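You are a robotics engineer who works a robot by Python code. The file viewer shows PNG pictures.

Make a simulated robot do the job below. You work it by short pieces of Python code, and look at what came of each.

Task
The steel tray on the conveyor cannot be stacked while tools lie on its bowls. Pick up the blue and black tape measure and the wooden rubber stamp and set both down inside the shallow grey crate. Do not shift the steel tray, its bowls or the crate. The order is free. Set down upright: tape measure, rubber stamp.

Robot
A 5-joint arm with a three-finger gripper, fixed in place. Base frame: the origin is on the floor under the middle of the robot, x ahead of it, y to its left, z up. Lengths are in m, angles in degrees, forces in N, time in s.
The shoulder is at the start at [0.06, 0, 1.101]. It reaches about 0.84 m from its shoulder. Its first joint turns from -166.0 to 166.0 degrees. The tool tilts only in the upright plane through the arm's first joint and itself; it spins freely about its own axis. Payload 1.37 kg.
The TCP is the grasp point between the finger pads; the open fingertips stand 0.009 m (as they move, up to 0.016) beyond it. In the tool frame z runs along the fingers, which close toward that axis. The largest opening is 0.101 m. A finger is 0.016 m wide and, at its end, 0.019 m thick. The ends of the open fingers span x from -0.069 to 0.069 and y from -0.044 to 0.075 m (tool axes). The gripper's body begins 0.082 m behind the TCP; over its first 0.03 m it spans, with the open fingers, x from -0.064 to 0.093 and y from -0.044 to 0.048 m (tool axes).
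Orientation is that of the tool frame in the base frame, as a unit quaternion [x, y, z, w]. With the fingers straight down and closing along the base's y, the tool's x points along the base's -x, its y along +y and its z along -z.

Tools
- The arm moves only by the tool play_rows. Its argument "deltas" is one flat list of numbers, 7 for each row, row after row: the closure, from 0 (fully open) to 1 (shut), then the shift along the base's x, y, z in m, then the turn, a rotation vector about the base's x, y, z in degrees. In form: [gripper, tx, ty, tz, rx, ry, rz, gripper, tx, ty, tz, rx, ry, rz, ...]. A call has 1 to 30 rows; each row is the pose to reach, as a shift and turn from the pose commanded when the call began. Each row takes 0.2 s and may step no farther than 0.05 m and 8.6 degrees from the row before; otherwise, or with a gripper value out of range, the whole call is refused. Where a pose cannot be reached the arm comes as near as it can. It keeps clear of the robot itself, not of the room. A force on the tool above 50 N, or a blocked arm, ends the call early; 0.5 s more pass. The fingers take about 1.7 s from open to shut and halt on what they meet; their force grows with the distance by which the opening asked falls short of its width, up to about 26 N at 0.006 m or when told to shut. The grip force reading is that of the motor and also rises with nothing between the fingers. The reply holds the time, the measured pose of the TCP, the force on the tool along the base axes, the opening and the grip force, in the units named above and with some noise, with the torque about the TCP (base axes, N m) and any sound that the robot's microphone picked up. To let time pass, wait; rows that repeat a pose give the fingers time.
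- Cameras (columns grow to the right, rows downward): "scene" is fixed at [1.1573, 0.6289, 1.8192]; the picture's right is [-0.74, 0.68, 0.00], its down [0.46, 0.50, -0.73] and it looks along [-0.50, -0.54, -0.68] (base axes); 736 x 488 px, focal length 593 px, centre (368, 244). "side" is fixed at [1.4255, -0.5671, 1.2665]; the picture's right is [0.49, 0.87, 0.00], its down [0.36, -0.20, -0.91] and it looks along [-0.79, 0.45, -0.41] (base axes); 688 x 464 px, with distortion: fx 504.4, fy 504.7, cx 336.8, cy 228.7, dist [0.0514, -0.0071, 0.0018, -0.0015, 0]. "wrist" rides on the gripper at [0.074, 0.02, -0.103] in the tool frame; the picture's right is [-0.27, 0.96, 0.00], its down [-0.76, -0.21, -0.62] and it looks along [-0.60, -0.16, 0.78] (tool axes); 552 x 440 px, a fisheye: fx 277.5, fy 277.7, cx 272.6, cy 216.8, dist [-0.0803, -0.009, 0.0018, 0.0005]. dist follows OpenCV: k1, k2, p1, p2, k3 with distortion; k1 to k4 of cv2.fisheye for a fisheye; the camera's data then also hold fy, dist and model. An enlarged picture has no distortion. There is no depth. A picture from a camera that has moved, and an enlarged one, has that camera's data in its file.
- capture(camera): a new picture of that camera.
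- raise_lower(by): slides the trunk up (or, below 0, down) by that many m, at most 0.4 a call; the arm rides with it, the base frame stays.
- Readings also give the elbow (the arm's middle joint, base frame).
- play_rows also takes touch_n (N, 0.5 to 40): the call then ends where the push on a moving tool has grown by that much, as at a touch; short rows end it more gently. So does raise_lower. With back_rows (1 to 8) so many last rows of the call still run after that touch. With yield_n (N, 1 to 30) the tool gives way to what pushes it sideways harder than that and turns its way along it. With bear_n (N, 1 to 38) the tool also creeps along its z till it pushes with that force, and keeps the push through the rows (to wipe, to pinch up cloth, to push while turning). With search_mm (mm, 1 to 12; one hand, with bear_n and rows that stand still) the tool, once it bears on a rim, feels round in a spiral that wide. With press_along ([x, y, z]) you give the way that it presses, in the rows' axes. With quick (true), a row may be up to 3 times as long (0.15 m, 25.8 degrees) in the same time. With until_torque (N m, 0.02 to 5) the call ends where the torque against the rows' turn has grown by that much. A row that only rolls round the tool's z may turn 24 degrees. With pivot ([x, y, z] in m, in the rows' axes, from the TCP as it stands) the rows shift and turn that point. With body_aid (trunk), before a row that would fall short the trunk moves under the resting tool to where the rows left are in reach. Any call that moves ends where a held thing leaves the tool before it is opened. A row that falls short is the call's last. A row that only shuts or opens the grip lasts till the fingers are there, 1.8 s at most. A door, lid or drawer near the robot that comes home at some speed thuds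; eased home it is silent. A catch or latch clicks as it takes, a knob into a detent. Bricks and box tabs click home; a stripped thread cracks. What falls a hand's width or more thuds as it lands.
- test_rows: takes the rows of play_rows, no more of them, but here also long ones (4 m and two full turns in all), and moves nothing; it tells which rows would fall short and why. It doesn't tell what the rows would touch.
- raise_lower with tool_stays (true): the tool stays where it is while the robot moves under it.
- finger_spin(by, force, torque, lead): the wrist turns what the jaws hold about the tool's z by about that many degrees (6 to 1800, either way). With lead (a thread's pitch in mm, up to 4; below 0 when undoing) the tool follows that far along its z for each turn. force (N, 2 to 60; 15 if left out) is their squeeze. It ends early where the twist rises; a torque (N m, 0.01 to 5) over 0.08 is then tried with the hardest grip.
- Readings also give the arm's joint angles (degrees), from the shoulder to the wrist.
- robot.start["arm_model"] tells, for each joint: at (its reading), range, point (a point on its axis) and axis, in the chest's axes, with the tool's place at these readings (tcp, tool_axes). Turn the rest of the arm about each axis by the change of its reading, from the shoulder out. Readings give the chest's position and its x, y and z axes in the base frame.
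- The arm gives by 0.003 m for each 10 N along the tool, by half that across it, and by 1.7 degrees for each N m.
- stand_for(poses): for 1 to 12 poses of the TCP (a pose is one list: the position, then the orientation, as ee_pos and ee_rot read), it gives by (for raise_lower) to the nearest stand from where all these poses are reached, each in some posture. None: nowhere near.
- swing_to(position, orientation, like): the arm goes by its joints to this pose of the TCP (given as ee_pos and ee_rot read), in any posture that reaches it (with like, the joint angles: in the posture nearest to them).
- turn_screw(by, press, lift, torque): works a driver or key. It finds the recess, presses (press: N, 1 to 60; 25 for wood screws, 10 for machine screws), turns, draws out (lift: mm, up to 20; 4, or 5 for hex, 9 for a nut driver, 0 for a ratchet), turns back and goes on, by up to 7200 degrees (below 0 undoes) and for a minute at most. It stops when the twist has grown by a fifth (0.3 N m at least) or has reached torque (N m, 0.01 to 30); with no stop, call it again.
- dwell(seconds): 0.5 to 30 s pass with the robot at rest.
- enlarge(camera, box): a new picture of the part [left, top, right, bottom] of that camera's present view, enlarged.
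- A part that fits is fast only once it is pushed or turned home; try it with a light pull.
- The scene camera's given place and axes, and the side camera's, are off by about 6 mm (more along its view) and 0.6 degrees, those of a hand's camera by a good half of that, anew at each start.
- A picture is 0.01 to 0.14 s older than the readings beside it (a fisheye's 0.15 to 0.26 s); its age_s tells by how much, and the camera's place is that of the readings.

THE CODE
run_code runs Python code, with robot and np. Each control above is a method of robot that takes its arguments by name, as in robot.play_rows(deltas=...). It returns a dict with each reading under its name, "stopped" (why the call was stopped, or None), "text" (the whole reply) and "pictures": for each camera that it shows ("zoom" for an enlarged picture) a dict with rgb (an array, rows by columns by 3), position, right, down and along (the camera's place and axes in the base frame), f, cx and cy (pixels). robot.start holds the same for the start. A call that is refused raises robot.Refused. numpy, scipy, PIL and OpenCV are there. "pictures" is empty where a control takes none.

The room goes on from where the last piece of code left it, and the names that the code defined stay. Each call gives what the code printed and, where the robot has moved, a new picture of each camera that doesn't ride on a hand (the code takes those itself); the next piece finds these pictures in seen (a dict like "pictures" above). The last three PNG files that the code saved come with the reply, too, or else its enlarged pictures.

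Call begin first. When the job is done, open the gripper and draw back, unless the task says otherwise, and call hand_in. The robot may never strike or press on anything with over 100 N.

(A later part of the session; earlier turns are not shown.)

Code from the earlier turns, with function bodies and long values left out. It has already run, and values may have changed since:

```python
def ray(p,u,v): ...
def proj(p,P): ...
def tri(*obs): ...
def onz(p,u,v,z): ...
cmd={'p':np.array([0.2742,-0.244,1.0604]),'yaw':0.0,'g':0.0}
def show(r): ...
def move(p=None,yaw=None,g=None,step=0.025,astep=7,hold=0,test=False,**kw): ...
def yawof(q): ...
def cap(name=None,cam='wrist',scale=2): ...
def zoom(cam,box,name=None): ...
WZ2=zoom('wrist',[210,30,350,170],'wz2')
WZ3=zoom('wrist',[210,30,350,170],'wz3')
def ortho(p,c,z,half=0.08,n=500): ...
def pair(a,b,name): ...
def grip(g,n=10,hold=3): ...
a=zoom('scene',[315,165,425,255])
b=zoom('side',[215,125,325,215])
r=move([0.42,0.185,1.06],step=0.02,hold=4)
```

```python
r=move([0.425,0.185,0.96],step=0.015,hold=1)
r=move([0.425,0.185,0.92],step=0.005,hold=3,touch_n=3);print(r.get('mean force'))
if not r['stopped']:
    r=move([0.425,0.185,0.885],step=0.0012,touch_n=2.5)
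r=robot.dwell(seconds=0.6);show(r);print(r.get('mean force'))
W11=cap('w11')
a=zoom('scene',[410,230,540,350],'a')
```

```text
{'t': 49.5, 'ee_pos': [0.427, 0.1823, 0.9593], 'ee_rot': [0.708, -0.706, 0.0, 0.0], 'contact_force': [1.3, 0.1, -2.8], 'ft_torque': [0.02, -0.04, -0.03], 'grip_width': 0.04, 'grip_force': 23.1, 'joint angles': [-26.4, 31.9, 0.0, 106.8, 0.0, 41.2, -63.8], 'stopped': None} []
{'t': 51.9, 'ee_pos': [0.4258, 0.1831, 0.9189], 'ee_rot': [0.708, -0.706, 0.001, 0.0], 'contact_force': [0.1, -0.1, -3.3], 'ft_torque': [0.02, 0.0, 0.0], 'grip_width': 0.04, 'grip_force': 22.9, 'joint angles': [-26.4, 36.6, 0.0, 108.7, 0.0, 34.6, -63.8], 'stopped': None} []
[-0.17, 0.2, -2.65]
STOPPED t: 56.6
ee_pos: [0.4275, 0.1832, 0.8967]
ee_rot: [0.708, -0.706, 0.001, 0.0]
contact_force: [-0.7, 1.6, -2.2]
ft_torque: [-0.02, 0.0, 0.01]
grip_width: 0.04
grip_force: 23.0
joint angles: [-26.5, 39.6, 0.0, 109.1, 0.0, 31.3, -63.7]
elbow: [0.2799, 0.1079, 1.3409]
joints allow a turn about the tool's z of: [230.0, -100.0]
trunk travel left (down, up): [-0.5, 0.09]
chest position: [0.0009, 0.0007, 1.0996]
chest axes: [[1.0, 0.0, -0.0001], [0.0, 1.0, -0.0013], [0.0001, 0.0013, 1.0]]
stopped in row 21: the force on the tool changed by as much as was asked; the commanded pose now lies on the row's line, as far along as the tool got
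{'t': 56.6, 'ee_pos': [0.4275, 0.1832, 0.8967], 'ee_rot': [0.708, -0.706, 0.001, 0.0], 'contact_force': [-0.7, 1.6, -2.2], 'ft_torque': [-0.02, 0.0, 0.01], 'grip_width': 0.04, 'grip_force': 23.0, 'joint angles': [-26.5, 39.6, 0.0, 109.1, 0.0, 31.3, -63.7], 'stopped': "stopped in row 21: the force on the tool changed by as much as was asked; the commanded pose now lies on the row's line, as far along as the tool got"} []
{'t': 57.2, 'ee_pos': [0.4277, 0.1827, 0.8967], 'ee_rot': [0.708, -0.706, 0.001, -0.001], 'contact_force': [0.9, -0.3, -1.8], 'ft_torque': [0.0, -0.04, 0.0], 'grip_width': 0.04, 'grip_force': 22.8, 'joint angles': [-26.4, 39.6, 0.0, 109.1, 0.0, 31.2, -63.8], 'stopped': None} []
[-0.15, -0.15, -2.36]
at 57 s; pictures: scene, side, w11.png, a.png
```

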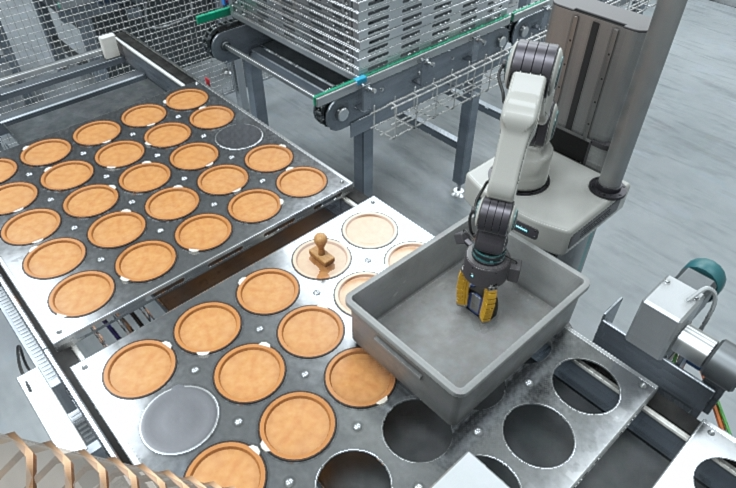

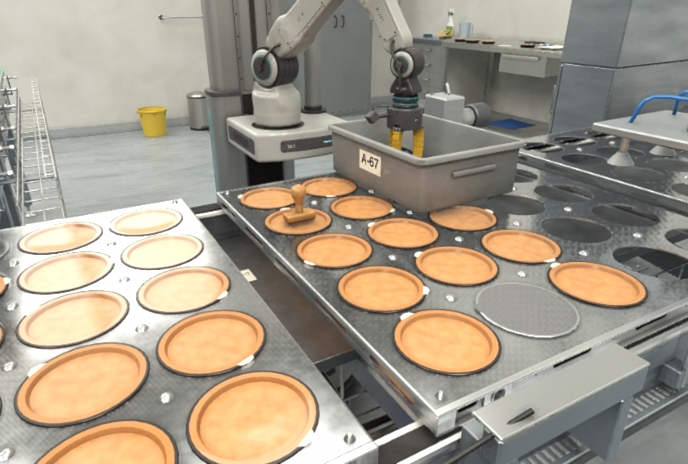

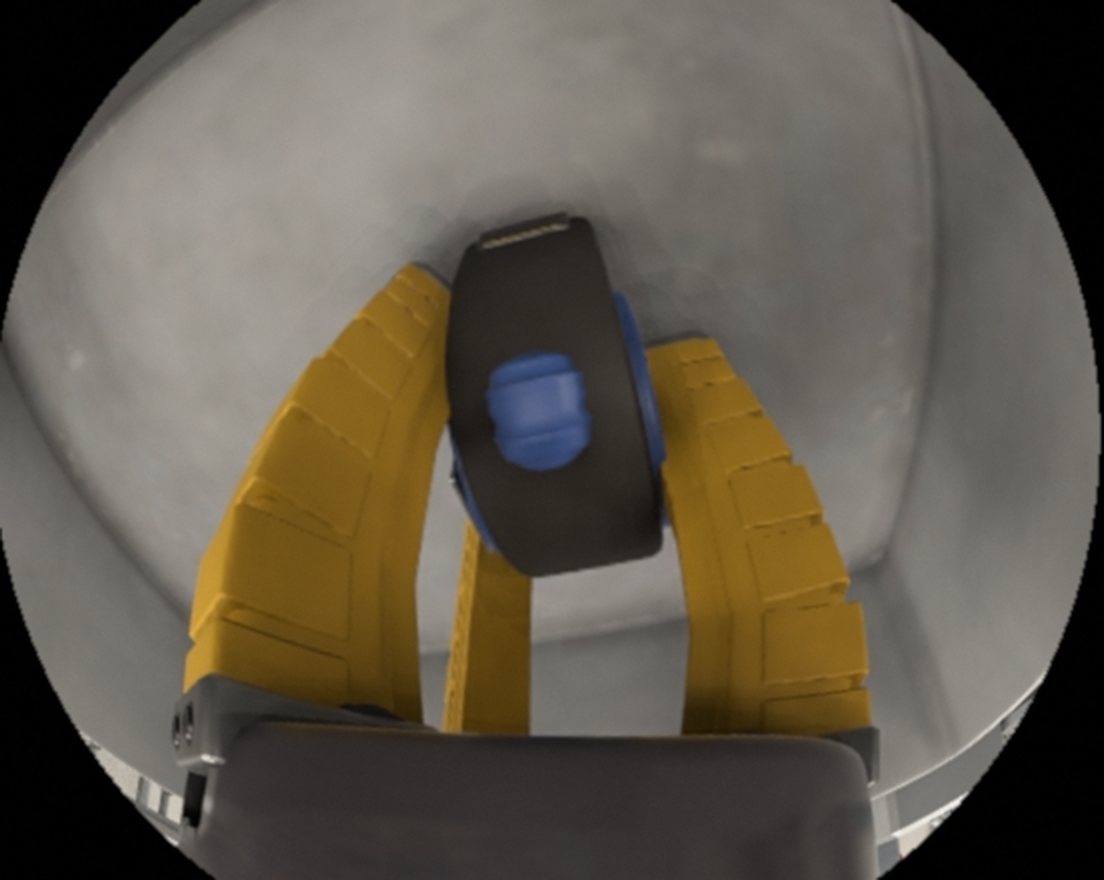

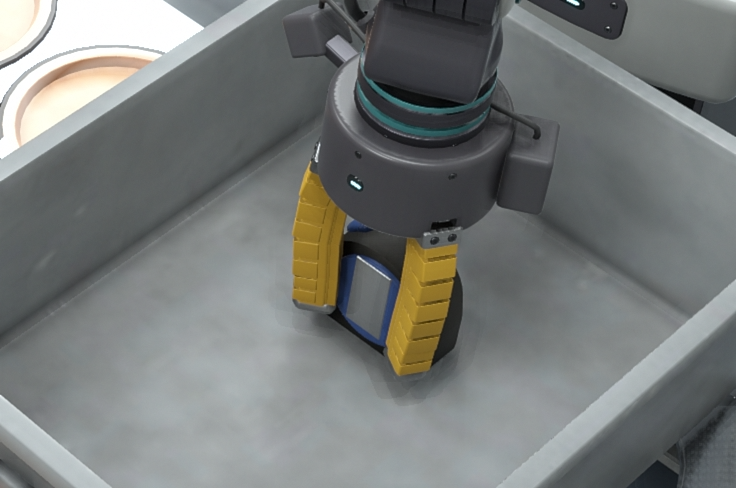

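```python
def settle(target,n=10,dz=0.0005):
    for i in range(n):
        r=robot.play_rows(deltas=[cmd['g'],0,0,-dz,0,0,0]*5);cmd['p']=cmd['p']-[0,0,dz]
        f=r.get('mean force');print(r['ee_pos'],f,r['stopped'])
        if f[2]>target or r['stopped']: break
    return r
r=settle(-0.2)
```

```text
[0.4277, 0.1827, 0.8967] [-0.23, 0.1, -2.03] None
[0.4278, 0.1837, 0.8966] [-0.09, -0.73, 0.25] None
at 59 s; pictures: scene, side
```

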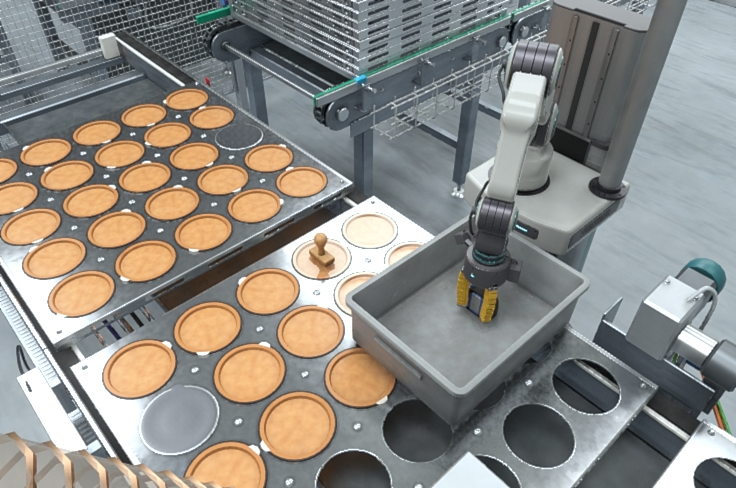

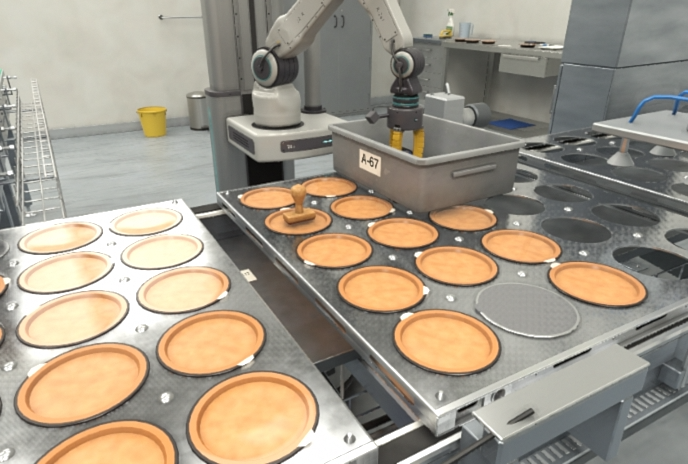

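```python
r=grip(0.57,1,2)
r=grip(0.47,2,2)
r=grip(0.1,2,2)
W12=cap('w12')
a=zoom('scene',[410,230,540,350],'a')
```

```text
{'t': 60.9, 'ee_pos': [0.427, 0.1833, 0.8963], 'ee_rot': [0.708, -0.706, 0.001, -0.001], 'contact_force': [0.8, -0.3, 0.4], 'ft_torque': [0.03, 0.03, 0.01], 'grip_width': 0.0442, 'grip_force': 7.8, 'joint angles': [-26.5, 39.6, 0.0, 109.2, 0.0, 31.1, -63.6], 'stopped': None} []
mean [-0.05, 0.14, 0.44]
{'t': 61.9, 'ee_pos': [0.4268, 0.1843, 0.8964], 'ee_rot': [0.708, -0.706, -0.001, 0.001], 'contact_force': [0.2, -0.2, 0.6], 'ft_torque': [-0.03, -0.01, 0.02], 'grip_width': 0.0526, 'grip_force': 2.8, 'joint angles': [-26.5, 39.8, 0.0, 108.8, 0.0, 31.5, -63.7], 'stopped': None} []
mean [0.0, 0.63, 0.42]
{'t': 63.5, 'ee_pos': [0.4251, 0.1826, 0.8949], 'ee_rot': [0.708, -0.706, -0.001, 0.001], 'contact_force': [-0.3, -0.2, -0.3], 'ft_torque': [-0.01, -0.02, -0.02], 'grip_width': 0.0888, 'grip_force': 0.8, 'joint angles': [-26.5, 39.8, 0.0, 109.0, 0.0, 31.3, -63.7], 'stopped': None} []
mean [0.11, -0.03, 0.03]
at 64 s; pictures: scene, side, w12.png, a.png
```

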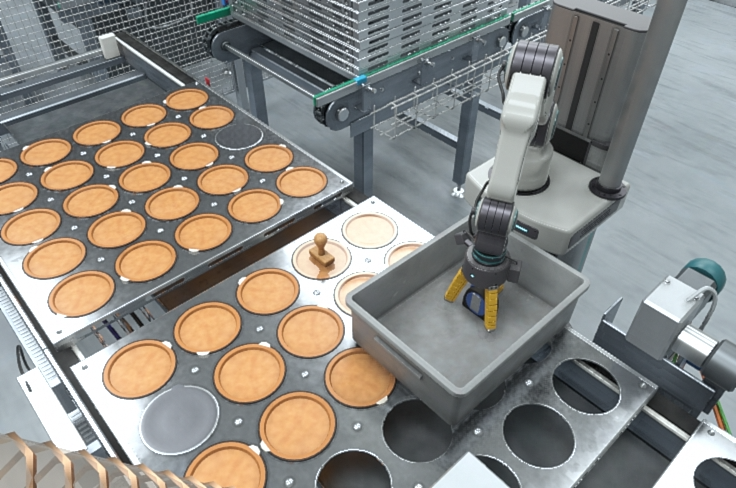

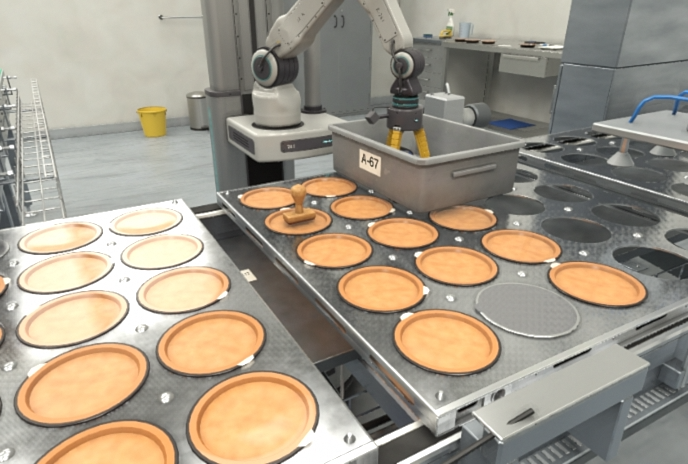

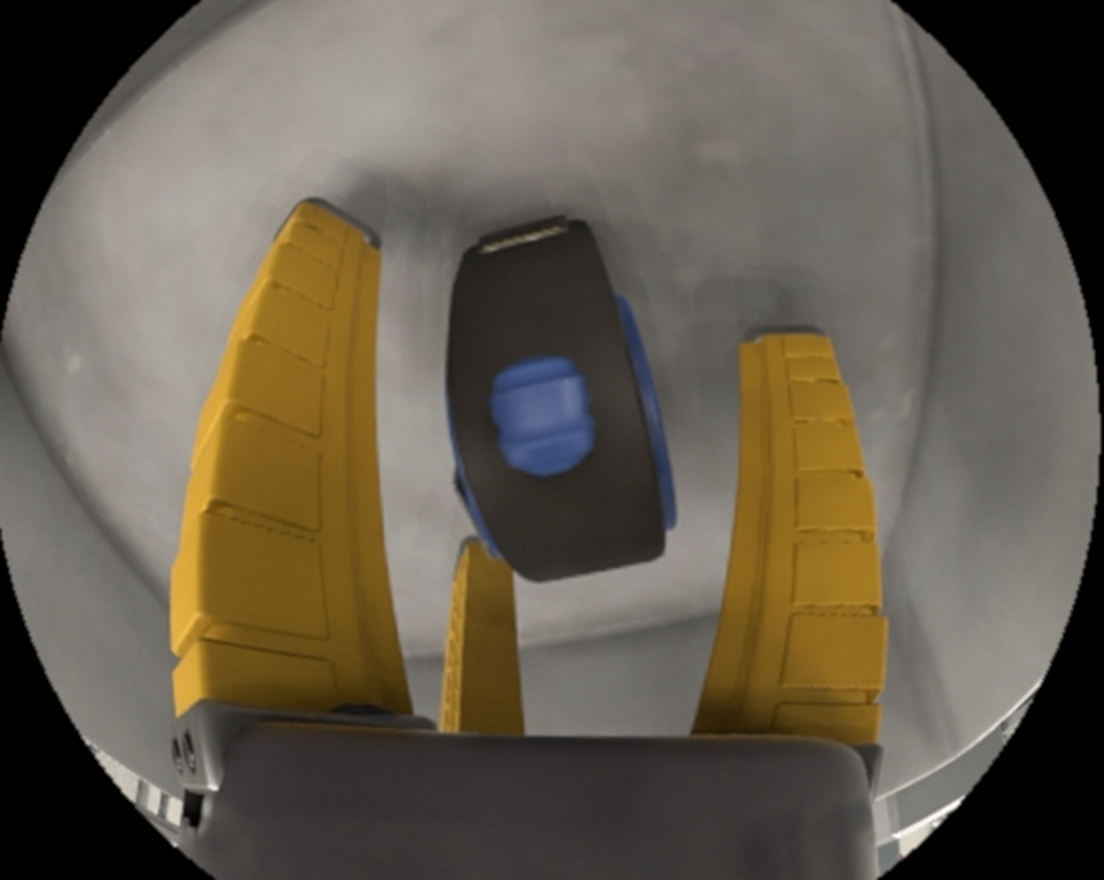

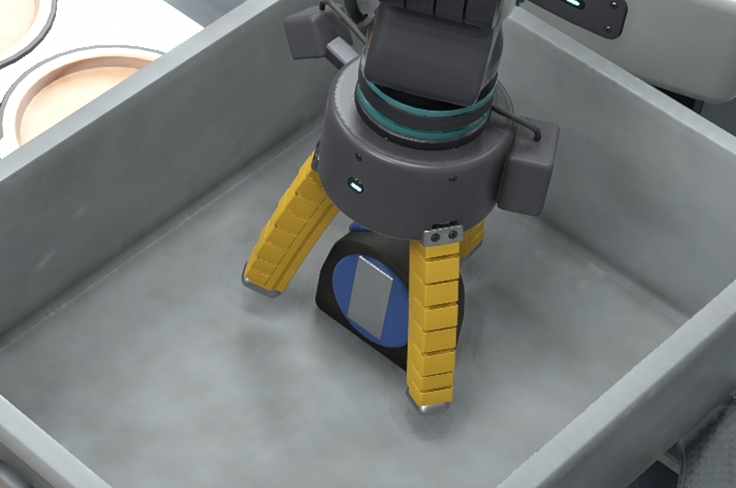

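```python
r=move([cmd['p'][0],cmd['p'][1],0.96],step=0.008,hold=0)
r=move([cmd['p'][0],cmd['p'][1],1.05],step=0.02,hold=1)
r=move([0.56,-0.17,1.05],step=0.025,hold=2)
r=move([0.56,-0.17,0.97],step=0.015,hold=3,g=0.25)
W13=cap('w13')
a=zoom('scene',[266,190,376,280]);b=zoom('side',[245,140,355,230]);pair(a,b,'ab')
print(proj(W13,[0.5635,-0.170,0.925])*2)
```

```text
{'t': 65.6, 'ee_pos': [0.4272, 0.1827, 0.9596], 'ee_rot': [0.708, -0.706, 0.0, 0.001], 'contact_force': [0.7, -0.6, -0.4], 'ft_torque': [0.0, -0.04, 0.02], 'grip_width': 0.0888, 'grip_force': 1.1, 'joint angles': [-26.4, 32.0, 0.0, 106.3, 0.0, 41.8, -63.8], 'stopped': None} []
{'t': 67.1, 'ee_pos': [0.4262, 0.183, 1.0488], 'ee_rot': [0.708, -0.706, 0.0, 0.001], 'contact_force': [-0.1, 1.2, -0.3], 'ft_torque': [-0.04, 0.02, -0.01], 'grip_width': 0.0888, 'grip_force': 0.9, 'joint angles': [-26.3, 23.8, 0.0, 98.6, 0.0, 57.7, -63.8], 'stopped': None} []
{'t': 71.6, 'ee_pos': [0.559, -0.17, 1.0503], 'ee_rot': [0.708, -0.706, 0.0, 0.0], 'contact_force': [-0.1, -0.4, 0.0], 'ft_torque': [-0.02, 0.0, -0.01], 'grip_width': 0.0888, 'grip_force': 1.0, 'joint angles': [18.8, 44.7, 0.0, 59.6, 0.0, 75.7, -109.0], 'stopped': None} []
{'t': 73.5, 'ee_pos': [0.5602, -0.1685, 0.9713], 'ee_rot': [0.708, -0.706, -0.001, 0.001], 'contact_force': [0.6, -0.3, 0.4], 'ft_torque': [0.02, 0.01, 0.0], 'grip_width': 0.0734, 'grip_force': 2.0, 'joint angles': [18.7, 49.0, 0.0, 68.6, 0.0, 62.5, -108.8], 'stopped': None} []
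[[530.62727585 327.12227051]]
at 74 s; pictures: scene, side, w13.png, ab.png
```

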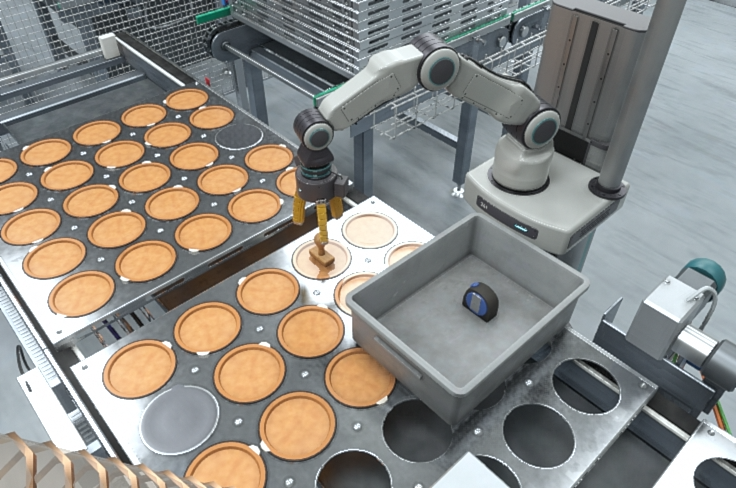

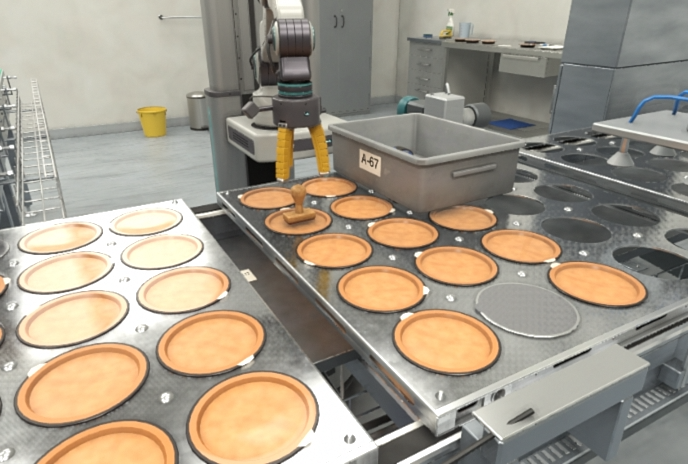

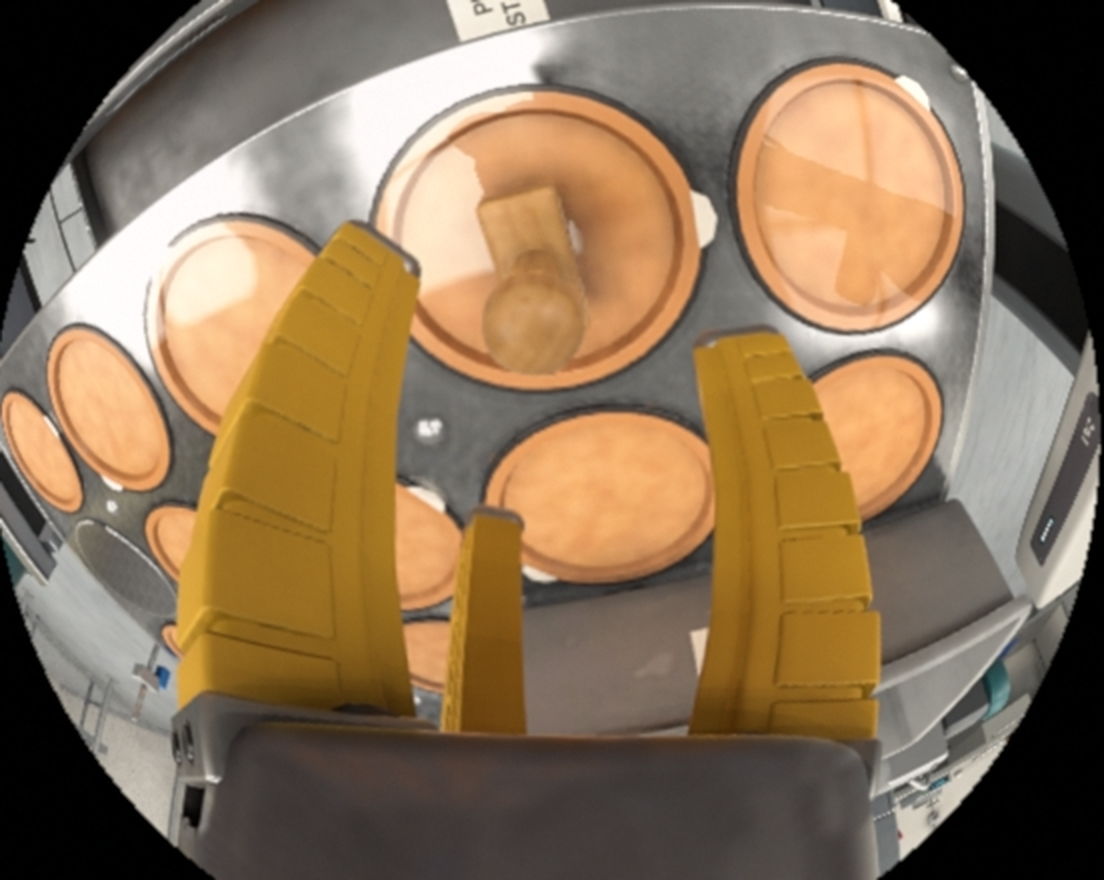

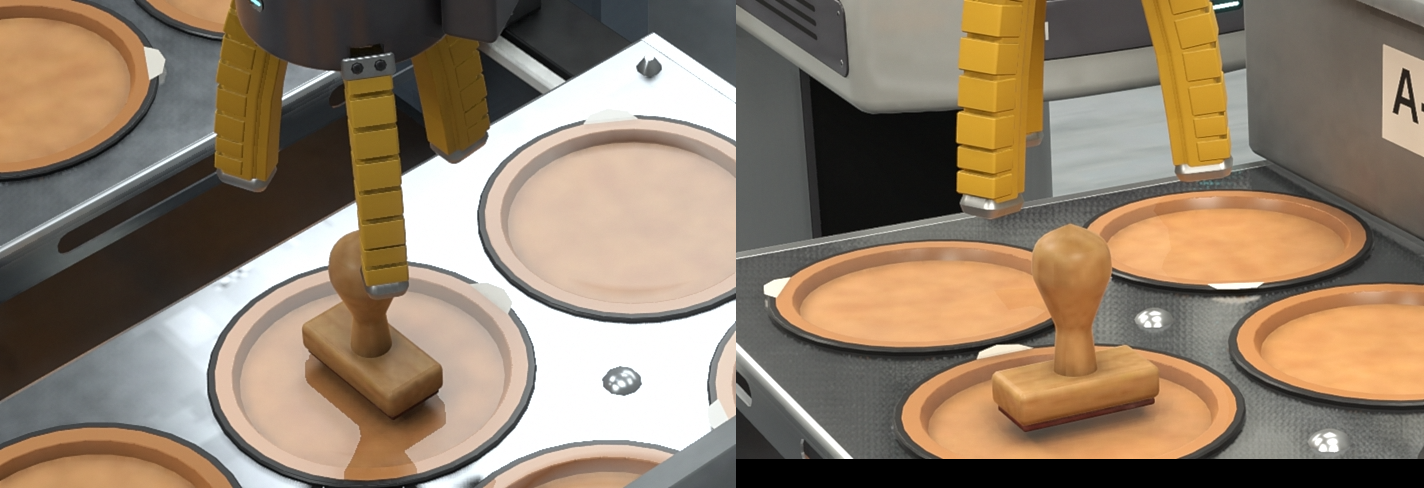

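```python
r=move([0.56,-0.17,0.910],step=0.006,hold=2,touch_n=3)
r=grip(0.55,2,3)
W14=cap('w14')
a=zoom('scene',[266,190,376,280]);b=zoom('side',[245,140,355,230]);pair(a,b,'ab')
```

```text
{'t': 76.6, 'ee_pos': [0.5589, -0.1686, 0.9108], 'ee_rot': [0.708, -0.706, -0.001, 0.0], 'contact_force': [-0.1, -0.1, -0.2], 'ft_torque': [0.01, 0.04, -0.04], 'grip_width': 0.0734, 'grip_force': 1.6, 'joint angles': [18.7, 53.8, 0.0, 72.4, 0.0, 53.8, -108.9], 'stopped': None} []
{'t': 79.0, 'ee_pos': [0.559, -0.1679, 0.9115], 'ee_rot': [0.708, -0.706, -0.001, 0.0], 'contact_force': [0.6, -0.3, 0.3], 'ft_torque': [0.0, 0.03, 0.01], 'grip_width': 0.0442, 'grip_force': 3.3, 'joint angles': [18.7, 53.8, 0.0, 72.3, 0.0, 54.0, -108.9], 'stopped': None} []
mean [-0.14, -0.17, -0.15]
at 79 s; pictures: scene, side, w14.png, ab.png
```

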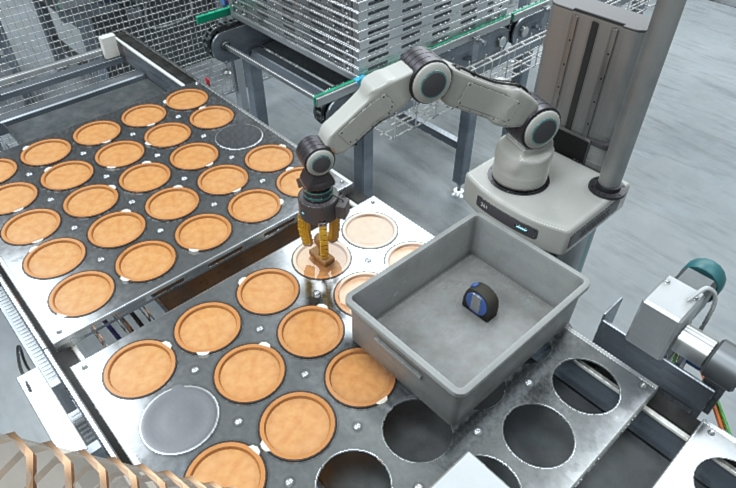

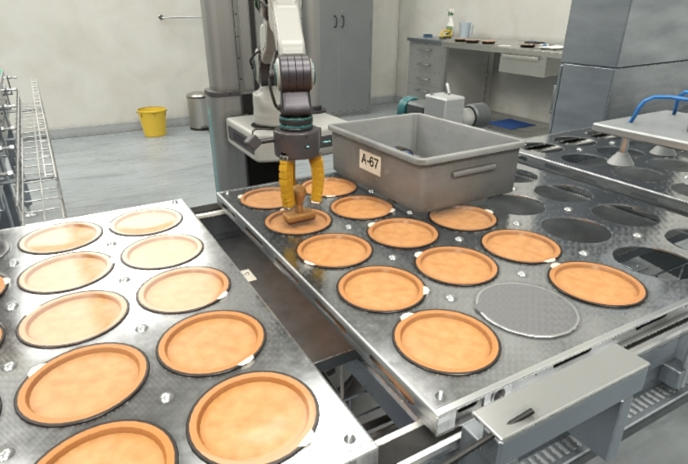

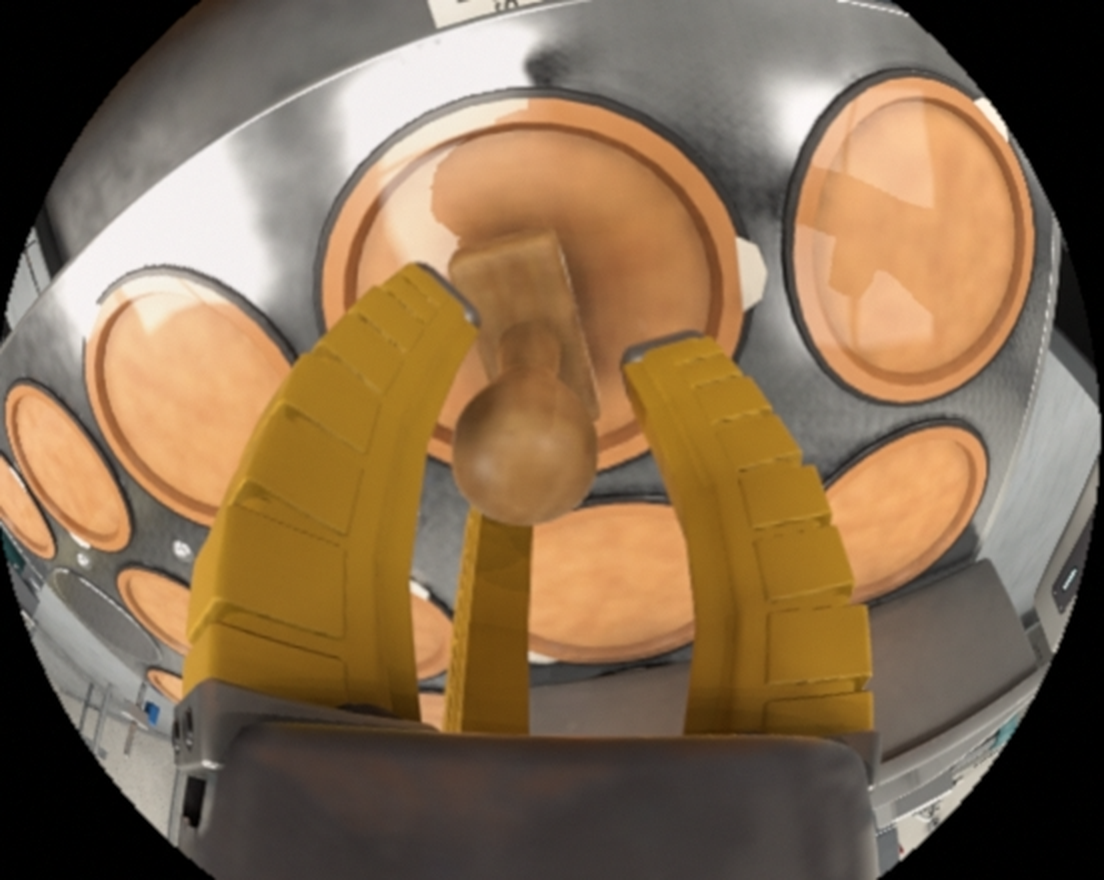

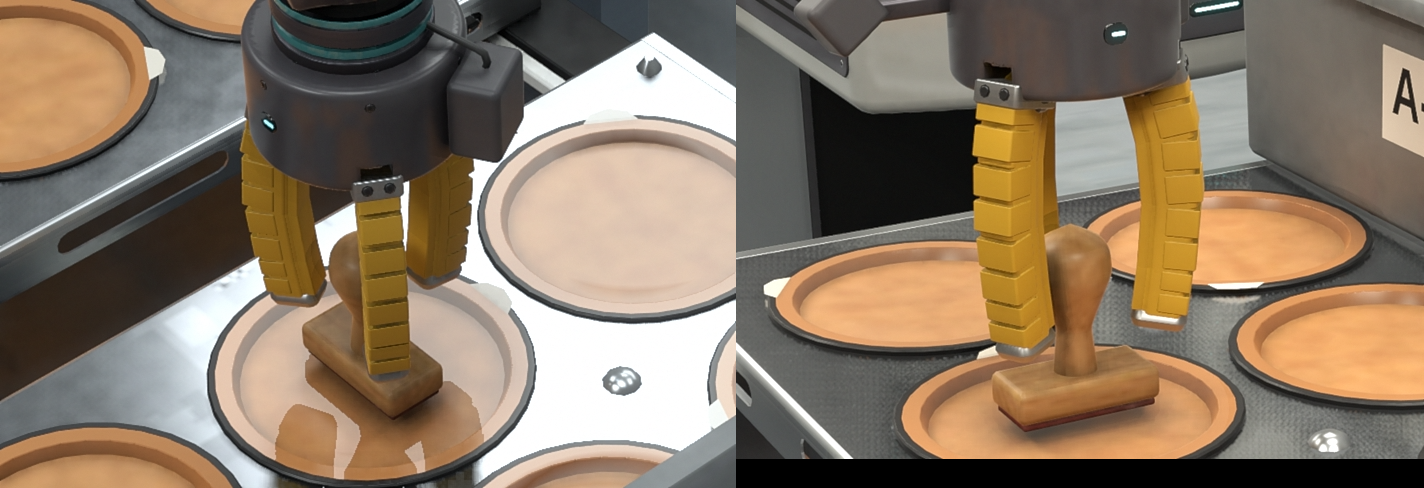

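```python
print(onz(W14,525/2,447/2,0.925),onz(W13,534/2,322/2,0.925),onz(WZ2,264,407,0.925),onz(WZ3,208,430,0.925))
r=move([0.561,-0.1718,0.9095],hold=3,touch_n=3)
r=grip(0.67,1,3)
W15=cap('w15')
a=zoom('scene',[266,190,376,280]);b=zoom('side',[245,140,355,230]);pair(a,b,'ab')
```

```text
[ 0.5632 -0.173   0.925 ] [ 0.5621 -0.1714  0.925 ] [ 0.5635 -0.1703  0.925 ] [ 0.5569 -0.1689  0.925 ]
{'t': 80.0, 'ee_pos': [0.5588, -0.1703, 0.91], 'ee_rot': [0.708, -0.706, -0.001, 0.0], 'contact_force': [-0.8, -0.1, 1.0], 'ft_torque': [0.01, 0.01, 0.01], 'grip_width': 0.0442, 'grip_force': 3.0, 'joint angles': [18.9, 53.9, 0.0, 72.0, 0.0, 54.1, -109.0], 'stopped': None} []
{'t': 81.8, 'ee_pos': [0.5591, -0.1701, 0.9098], 'ee_rot': [0.708, -0.706, -0.001, 0.0], 'contact_force': [0.4, -0.7, -0.5], 'ft_torque': [0.0, 0.03, 0.02], 'grip_width': 0.0323, 'grip_force': 3.5, 'joint angles': [18.8, 54.0, 0.0, 71.9, 0.0, 54.2, -109.0], 'stopped': None} []
mean [0.15, -0.09, -0.21]
at 82 s; pictures: scene, side, w15.png, ab.png
```

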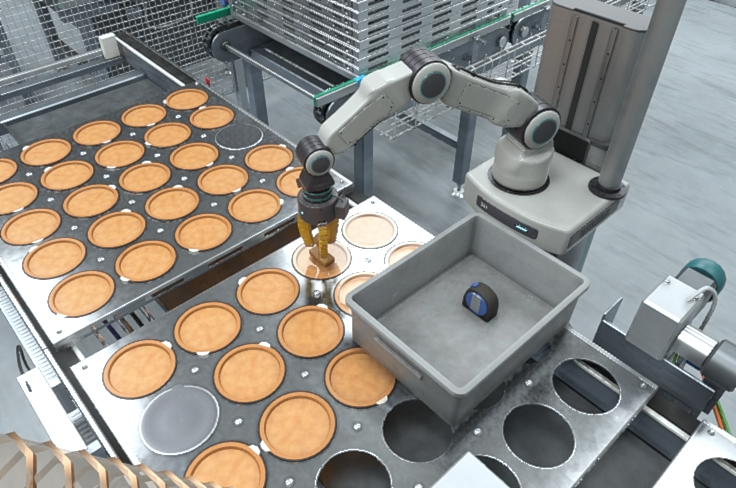

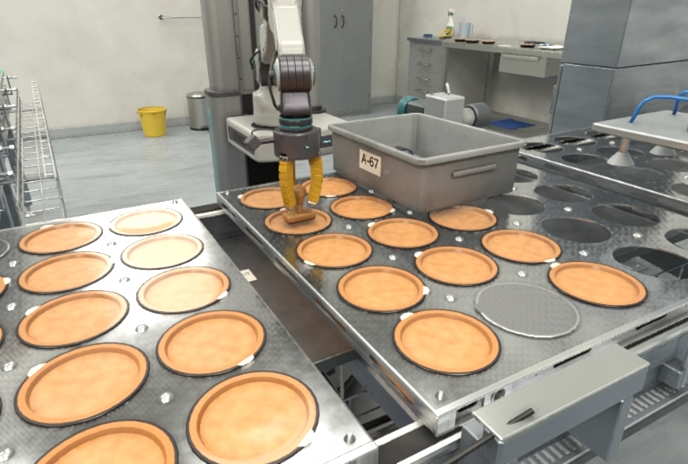

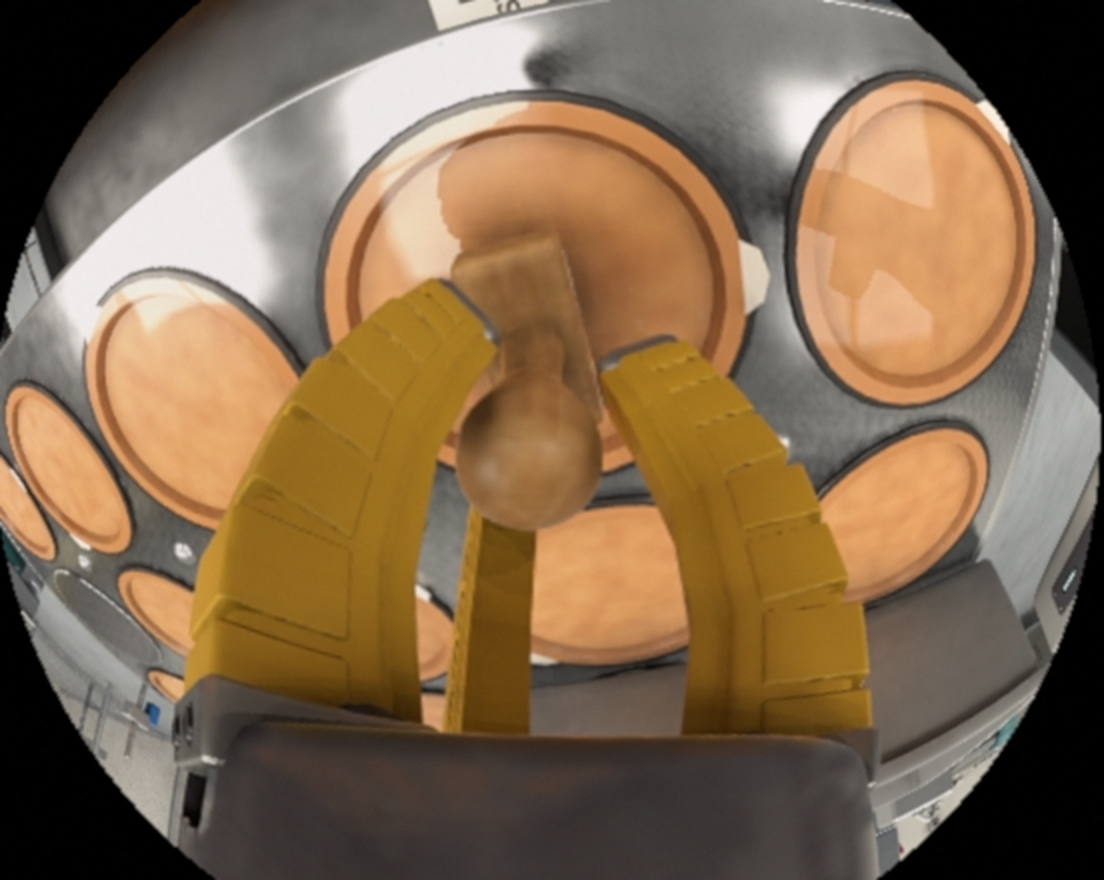

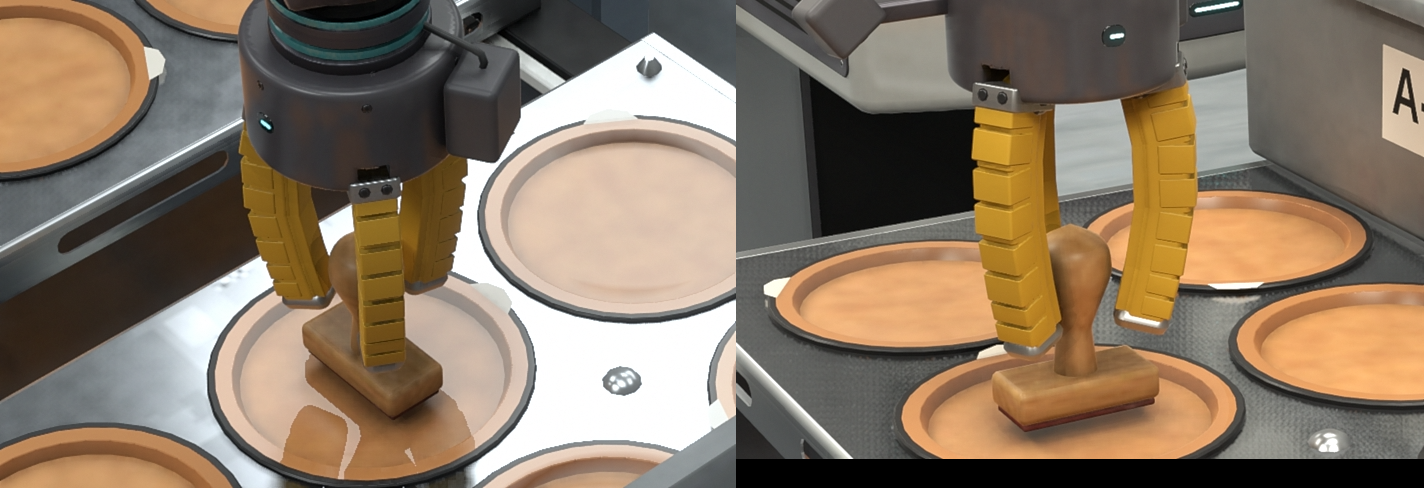

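```python
r=move([0.5625,-0.1725,0.9095],hold=3,touch_n=3)
r=grip(0.75,2,2)
r=grip(0.81,1,2)
r=grip(0.88,1,3)
W16=cap('w16')
a=zoom('scene',[266,190,376,280]);b=zoom('side',[245,140,355,230]);pair(a,b,'ab')
```

```text
{'t': 82.8, 'ee_pos': [0.5612, -0.171, 0.9087], 'ee_rot': [0.708, -0.706, -0.001, 0.0], 'contact_force': [0.0, 0.4, 0.4], 'ft_torque': [-0.03, -0.01, -0.01], 'grip_width': 0.0323, 'grip_force': 3.3, 'joint angles': [18.9, 54.4, 0.0, 71.1, 0.0, 54.6, -109.0], 'stopped': None} []
{'t': 84.6, 'ee_pos': [0.5615, -0.1711, 0.9091], 'ee_rot': [0.708, -0.706, 0.0, 0.002], 'contact_force': [0.4, 0.0, 0.6], 'ft_torque': [0.03, -0.01, 0.01], 'grip_width': 0.0242, 'grip_force': 3.8, 'joint angles': [18.9, 54.5, 0.0, 70.9, 0.0, 54.8, -109.0], 'stopped': None} []
mean [0.06, 0.04, -0.08]
{'t': 85.8, 'ee_pos': [0.5613, -0.1723, 0.9095], 'ee_rot': [0.708, -0.706, 0.0, 0.002], 'contact_force': [-0.5, -0.2, 0.2], 'ft_torque': [-0.03, 0.0, -0.01], 'grip_width': 0.0205, 'grip_force': 15.6, 'joint angles': [19.0, 54.5, 0.0, 70.9, 0.0, 54.8, -109.1], 'stopped': None} []
mean [-0.25, -0.2, -0.39]
{'t': 86.8, 'ee_pos': [0.5608, -0.1713, 0.9094], 'ee_rot': [0.708, -0.706, 0.0, 0.002], 'contact_force': [-0.7, -0.3, 0.2], 'ft_torque': [0.03, -0.01, 0.02], 'grip_width': 0.0202, 'grip_force': 24.4, 'joint angles': [18.9, 54.4, 0.0, 71.2, 0.0, 54.6, -109.0], 'stopped': None} []
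mean [0.04, -0.14, 0.27]
at 87 s; pictures: scene, side, w16.png, ab.png
```

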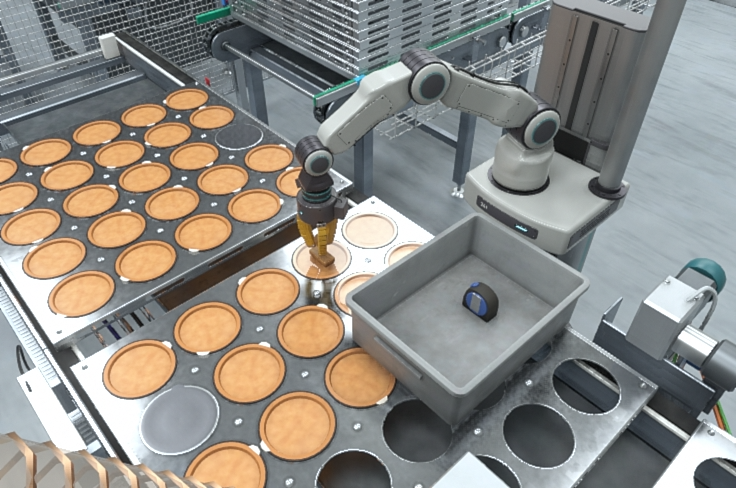

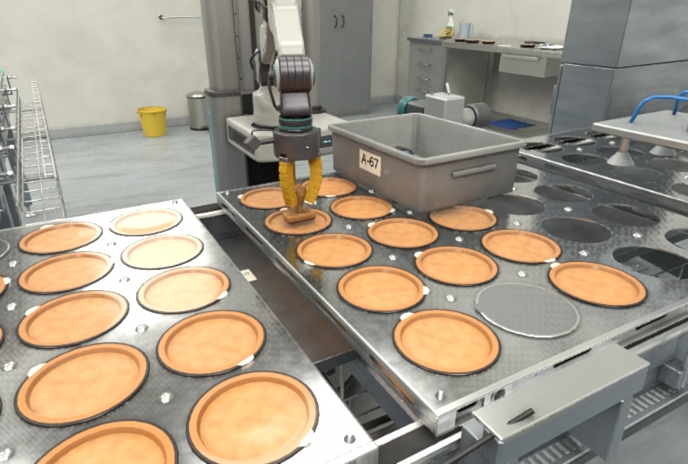

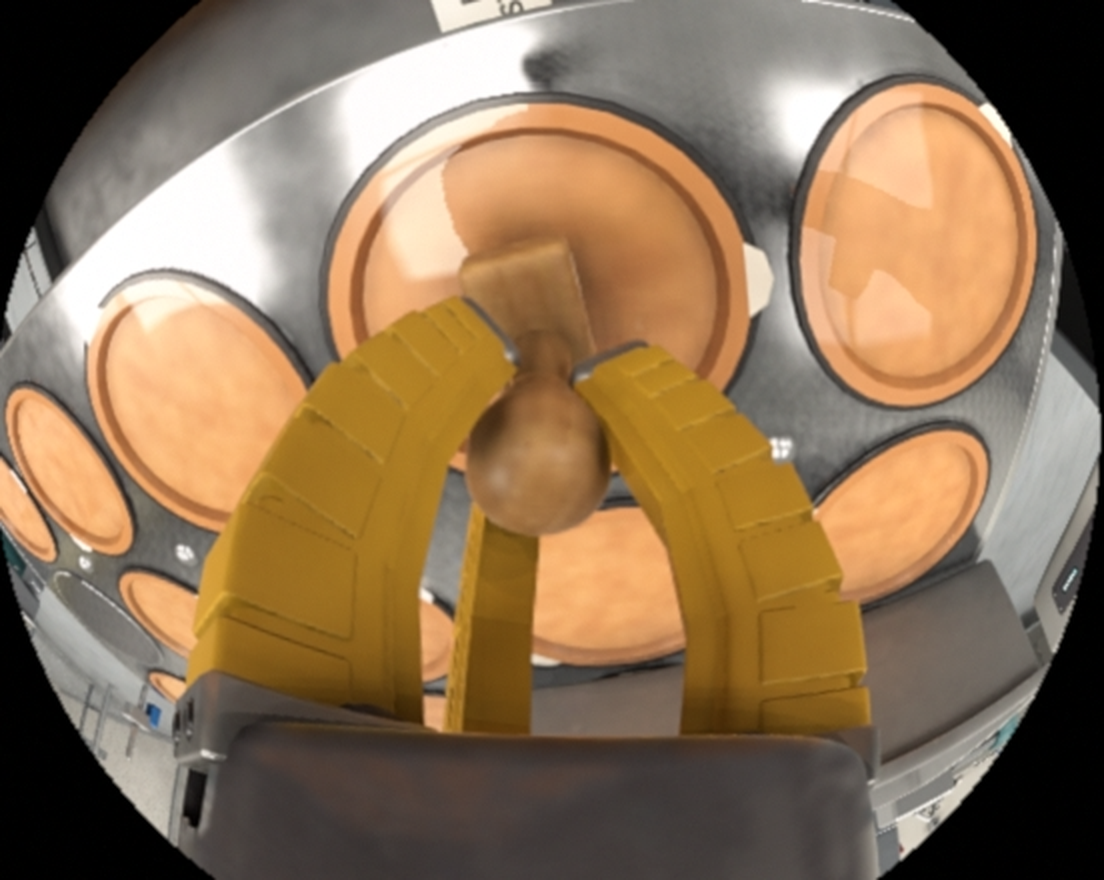

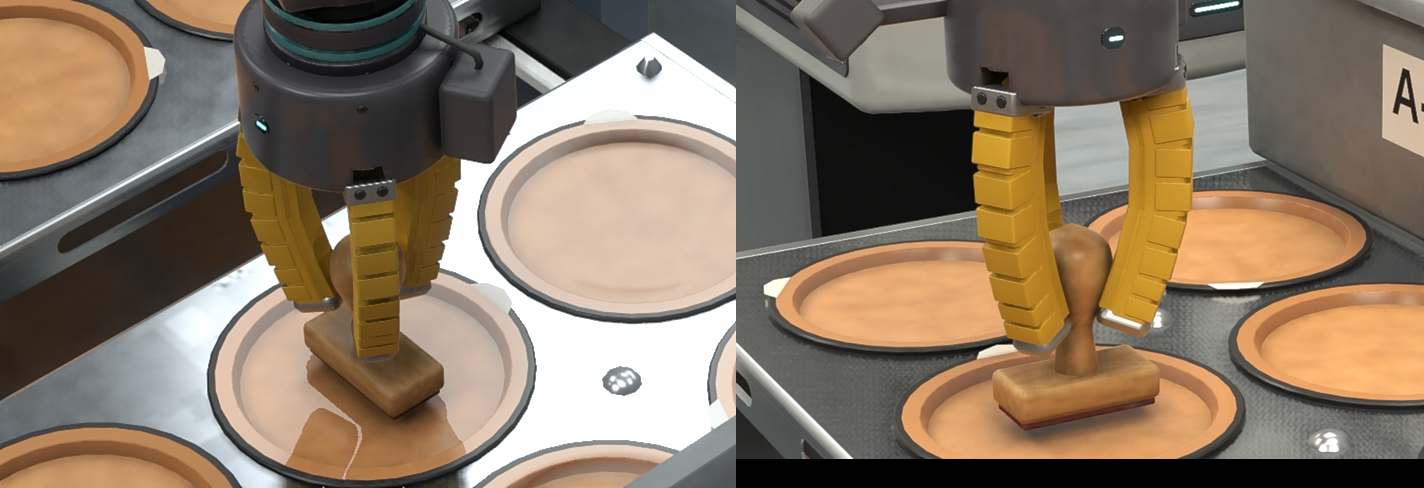

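```python
r=move([0.5625,-0.1725,0.935],step=0.005,hold=4);print(r.get('mean force'))
W17=cap('w17')
a=zoom('scene',[266,190,376,280]);b=zoom('side',[245,140,355,230]);pair(a,b,'ab')
```

```text
STOPPED t: 89.3
ee_pos: [0.5615, -0.1708, 0.9364]
ee_rot: [0.708, -0.706, 0.0, 0.001]
contact_force: [-0.4, 0.5, 4.6]
mean force: [-0.26, 0.12, 0.3]
ft_torque: [0.0, -0.03, -0.04]
grip_width: 0.0211
grip_force: 24.6
joint angles: [18.9, 52.0, 0.0, 69.9, 0.0, 58.1, -109.1]
elbow: [0.3324, -0.0919, 1.2815]
joints allow a turn about the tool's z of: [280.0, -60.0]
trunk travel left (down, up): [-0.5, 0.09]
chest position: [-0.0006, -0.0003, 1.1025]
chest axes: [[1.0, 0.0, 0.0], [0.0, 1.0, -0.0003], [0.0, 0.0003, 1.0]]
stopped in row 10: the held thing left the tool; the commanded pose is now the measured one
{'t': 89.3, 'ee_pos': [0.5615, -0.1708, 0.9364], 'ee_rot': [0.708, -0.706, 0.0, 0.001], 'contact_force': [-0.4, 0.5, 4.6], 'ft_torque': [0.0, -0.03, -0.04], 'grip_width': 0.0211, 'grip_force': 24.6, 'joint angles': [18.9, 52.0, 0.0, 69.9, 0.0, 58.1, -109.1], 'stopped': 'stopped in row 10: the held thing left the tool; the commanded pose is now the measured one'} []
[-0.26, 0.12, 0.3]
at 89 s; pictures: scene, side, w17.png, ab.png
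```

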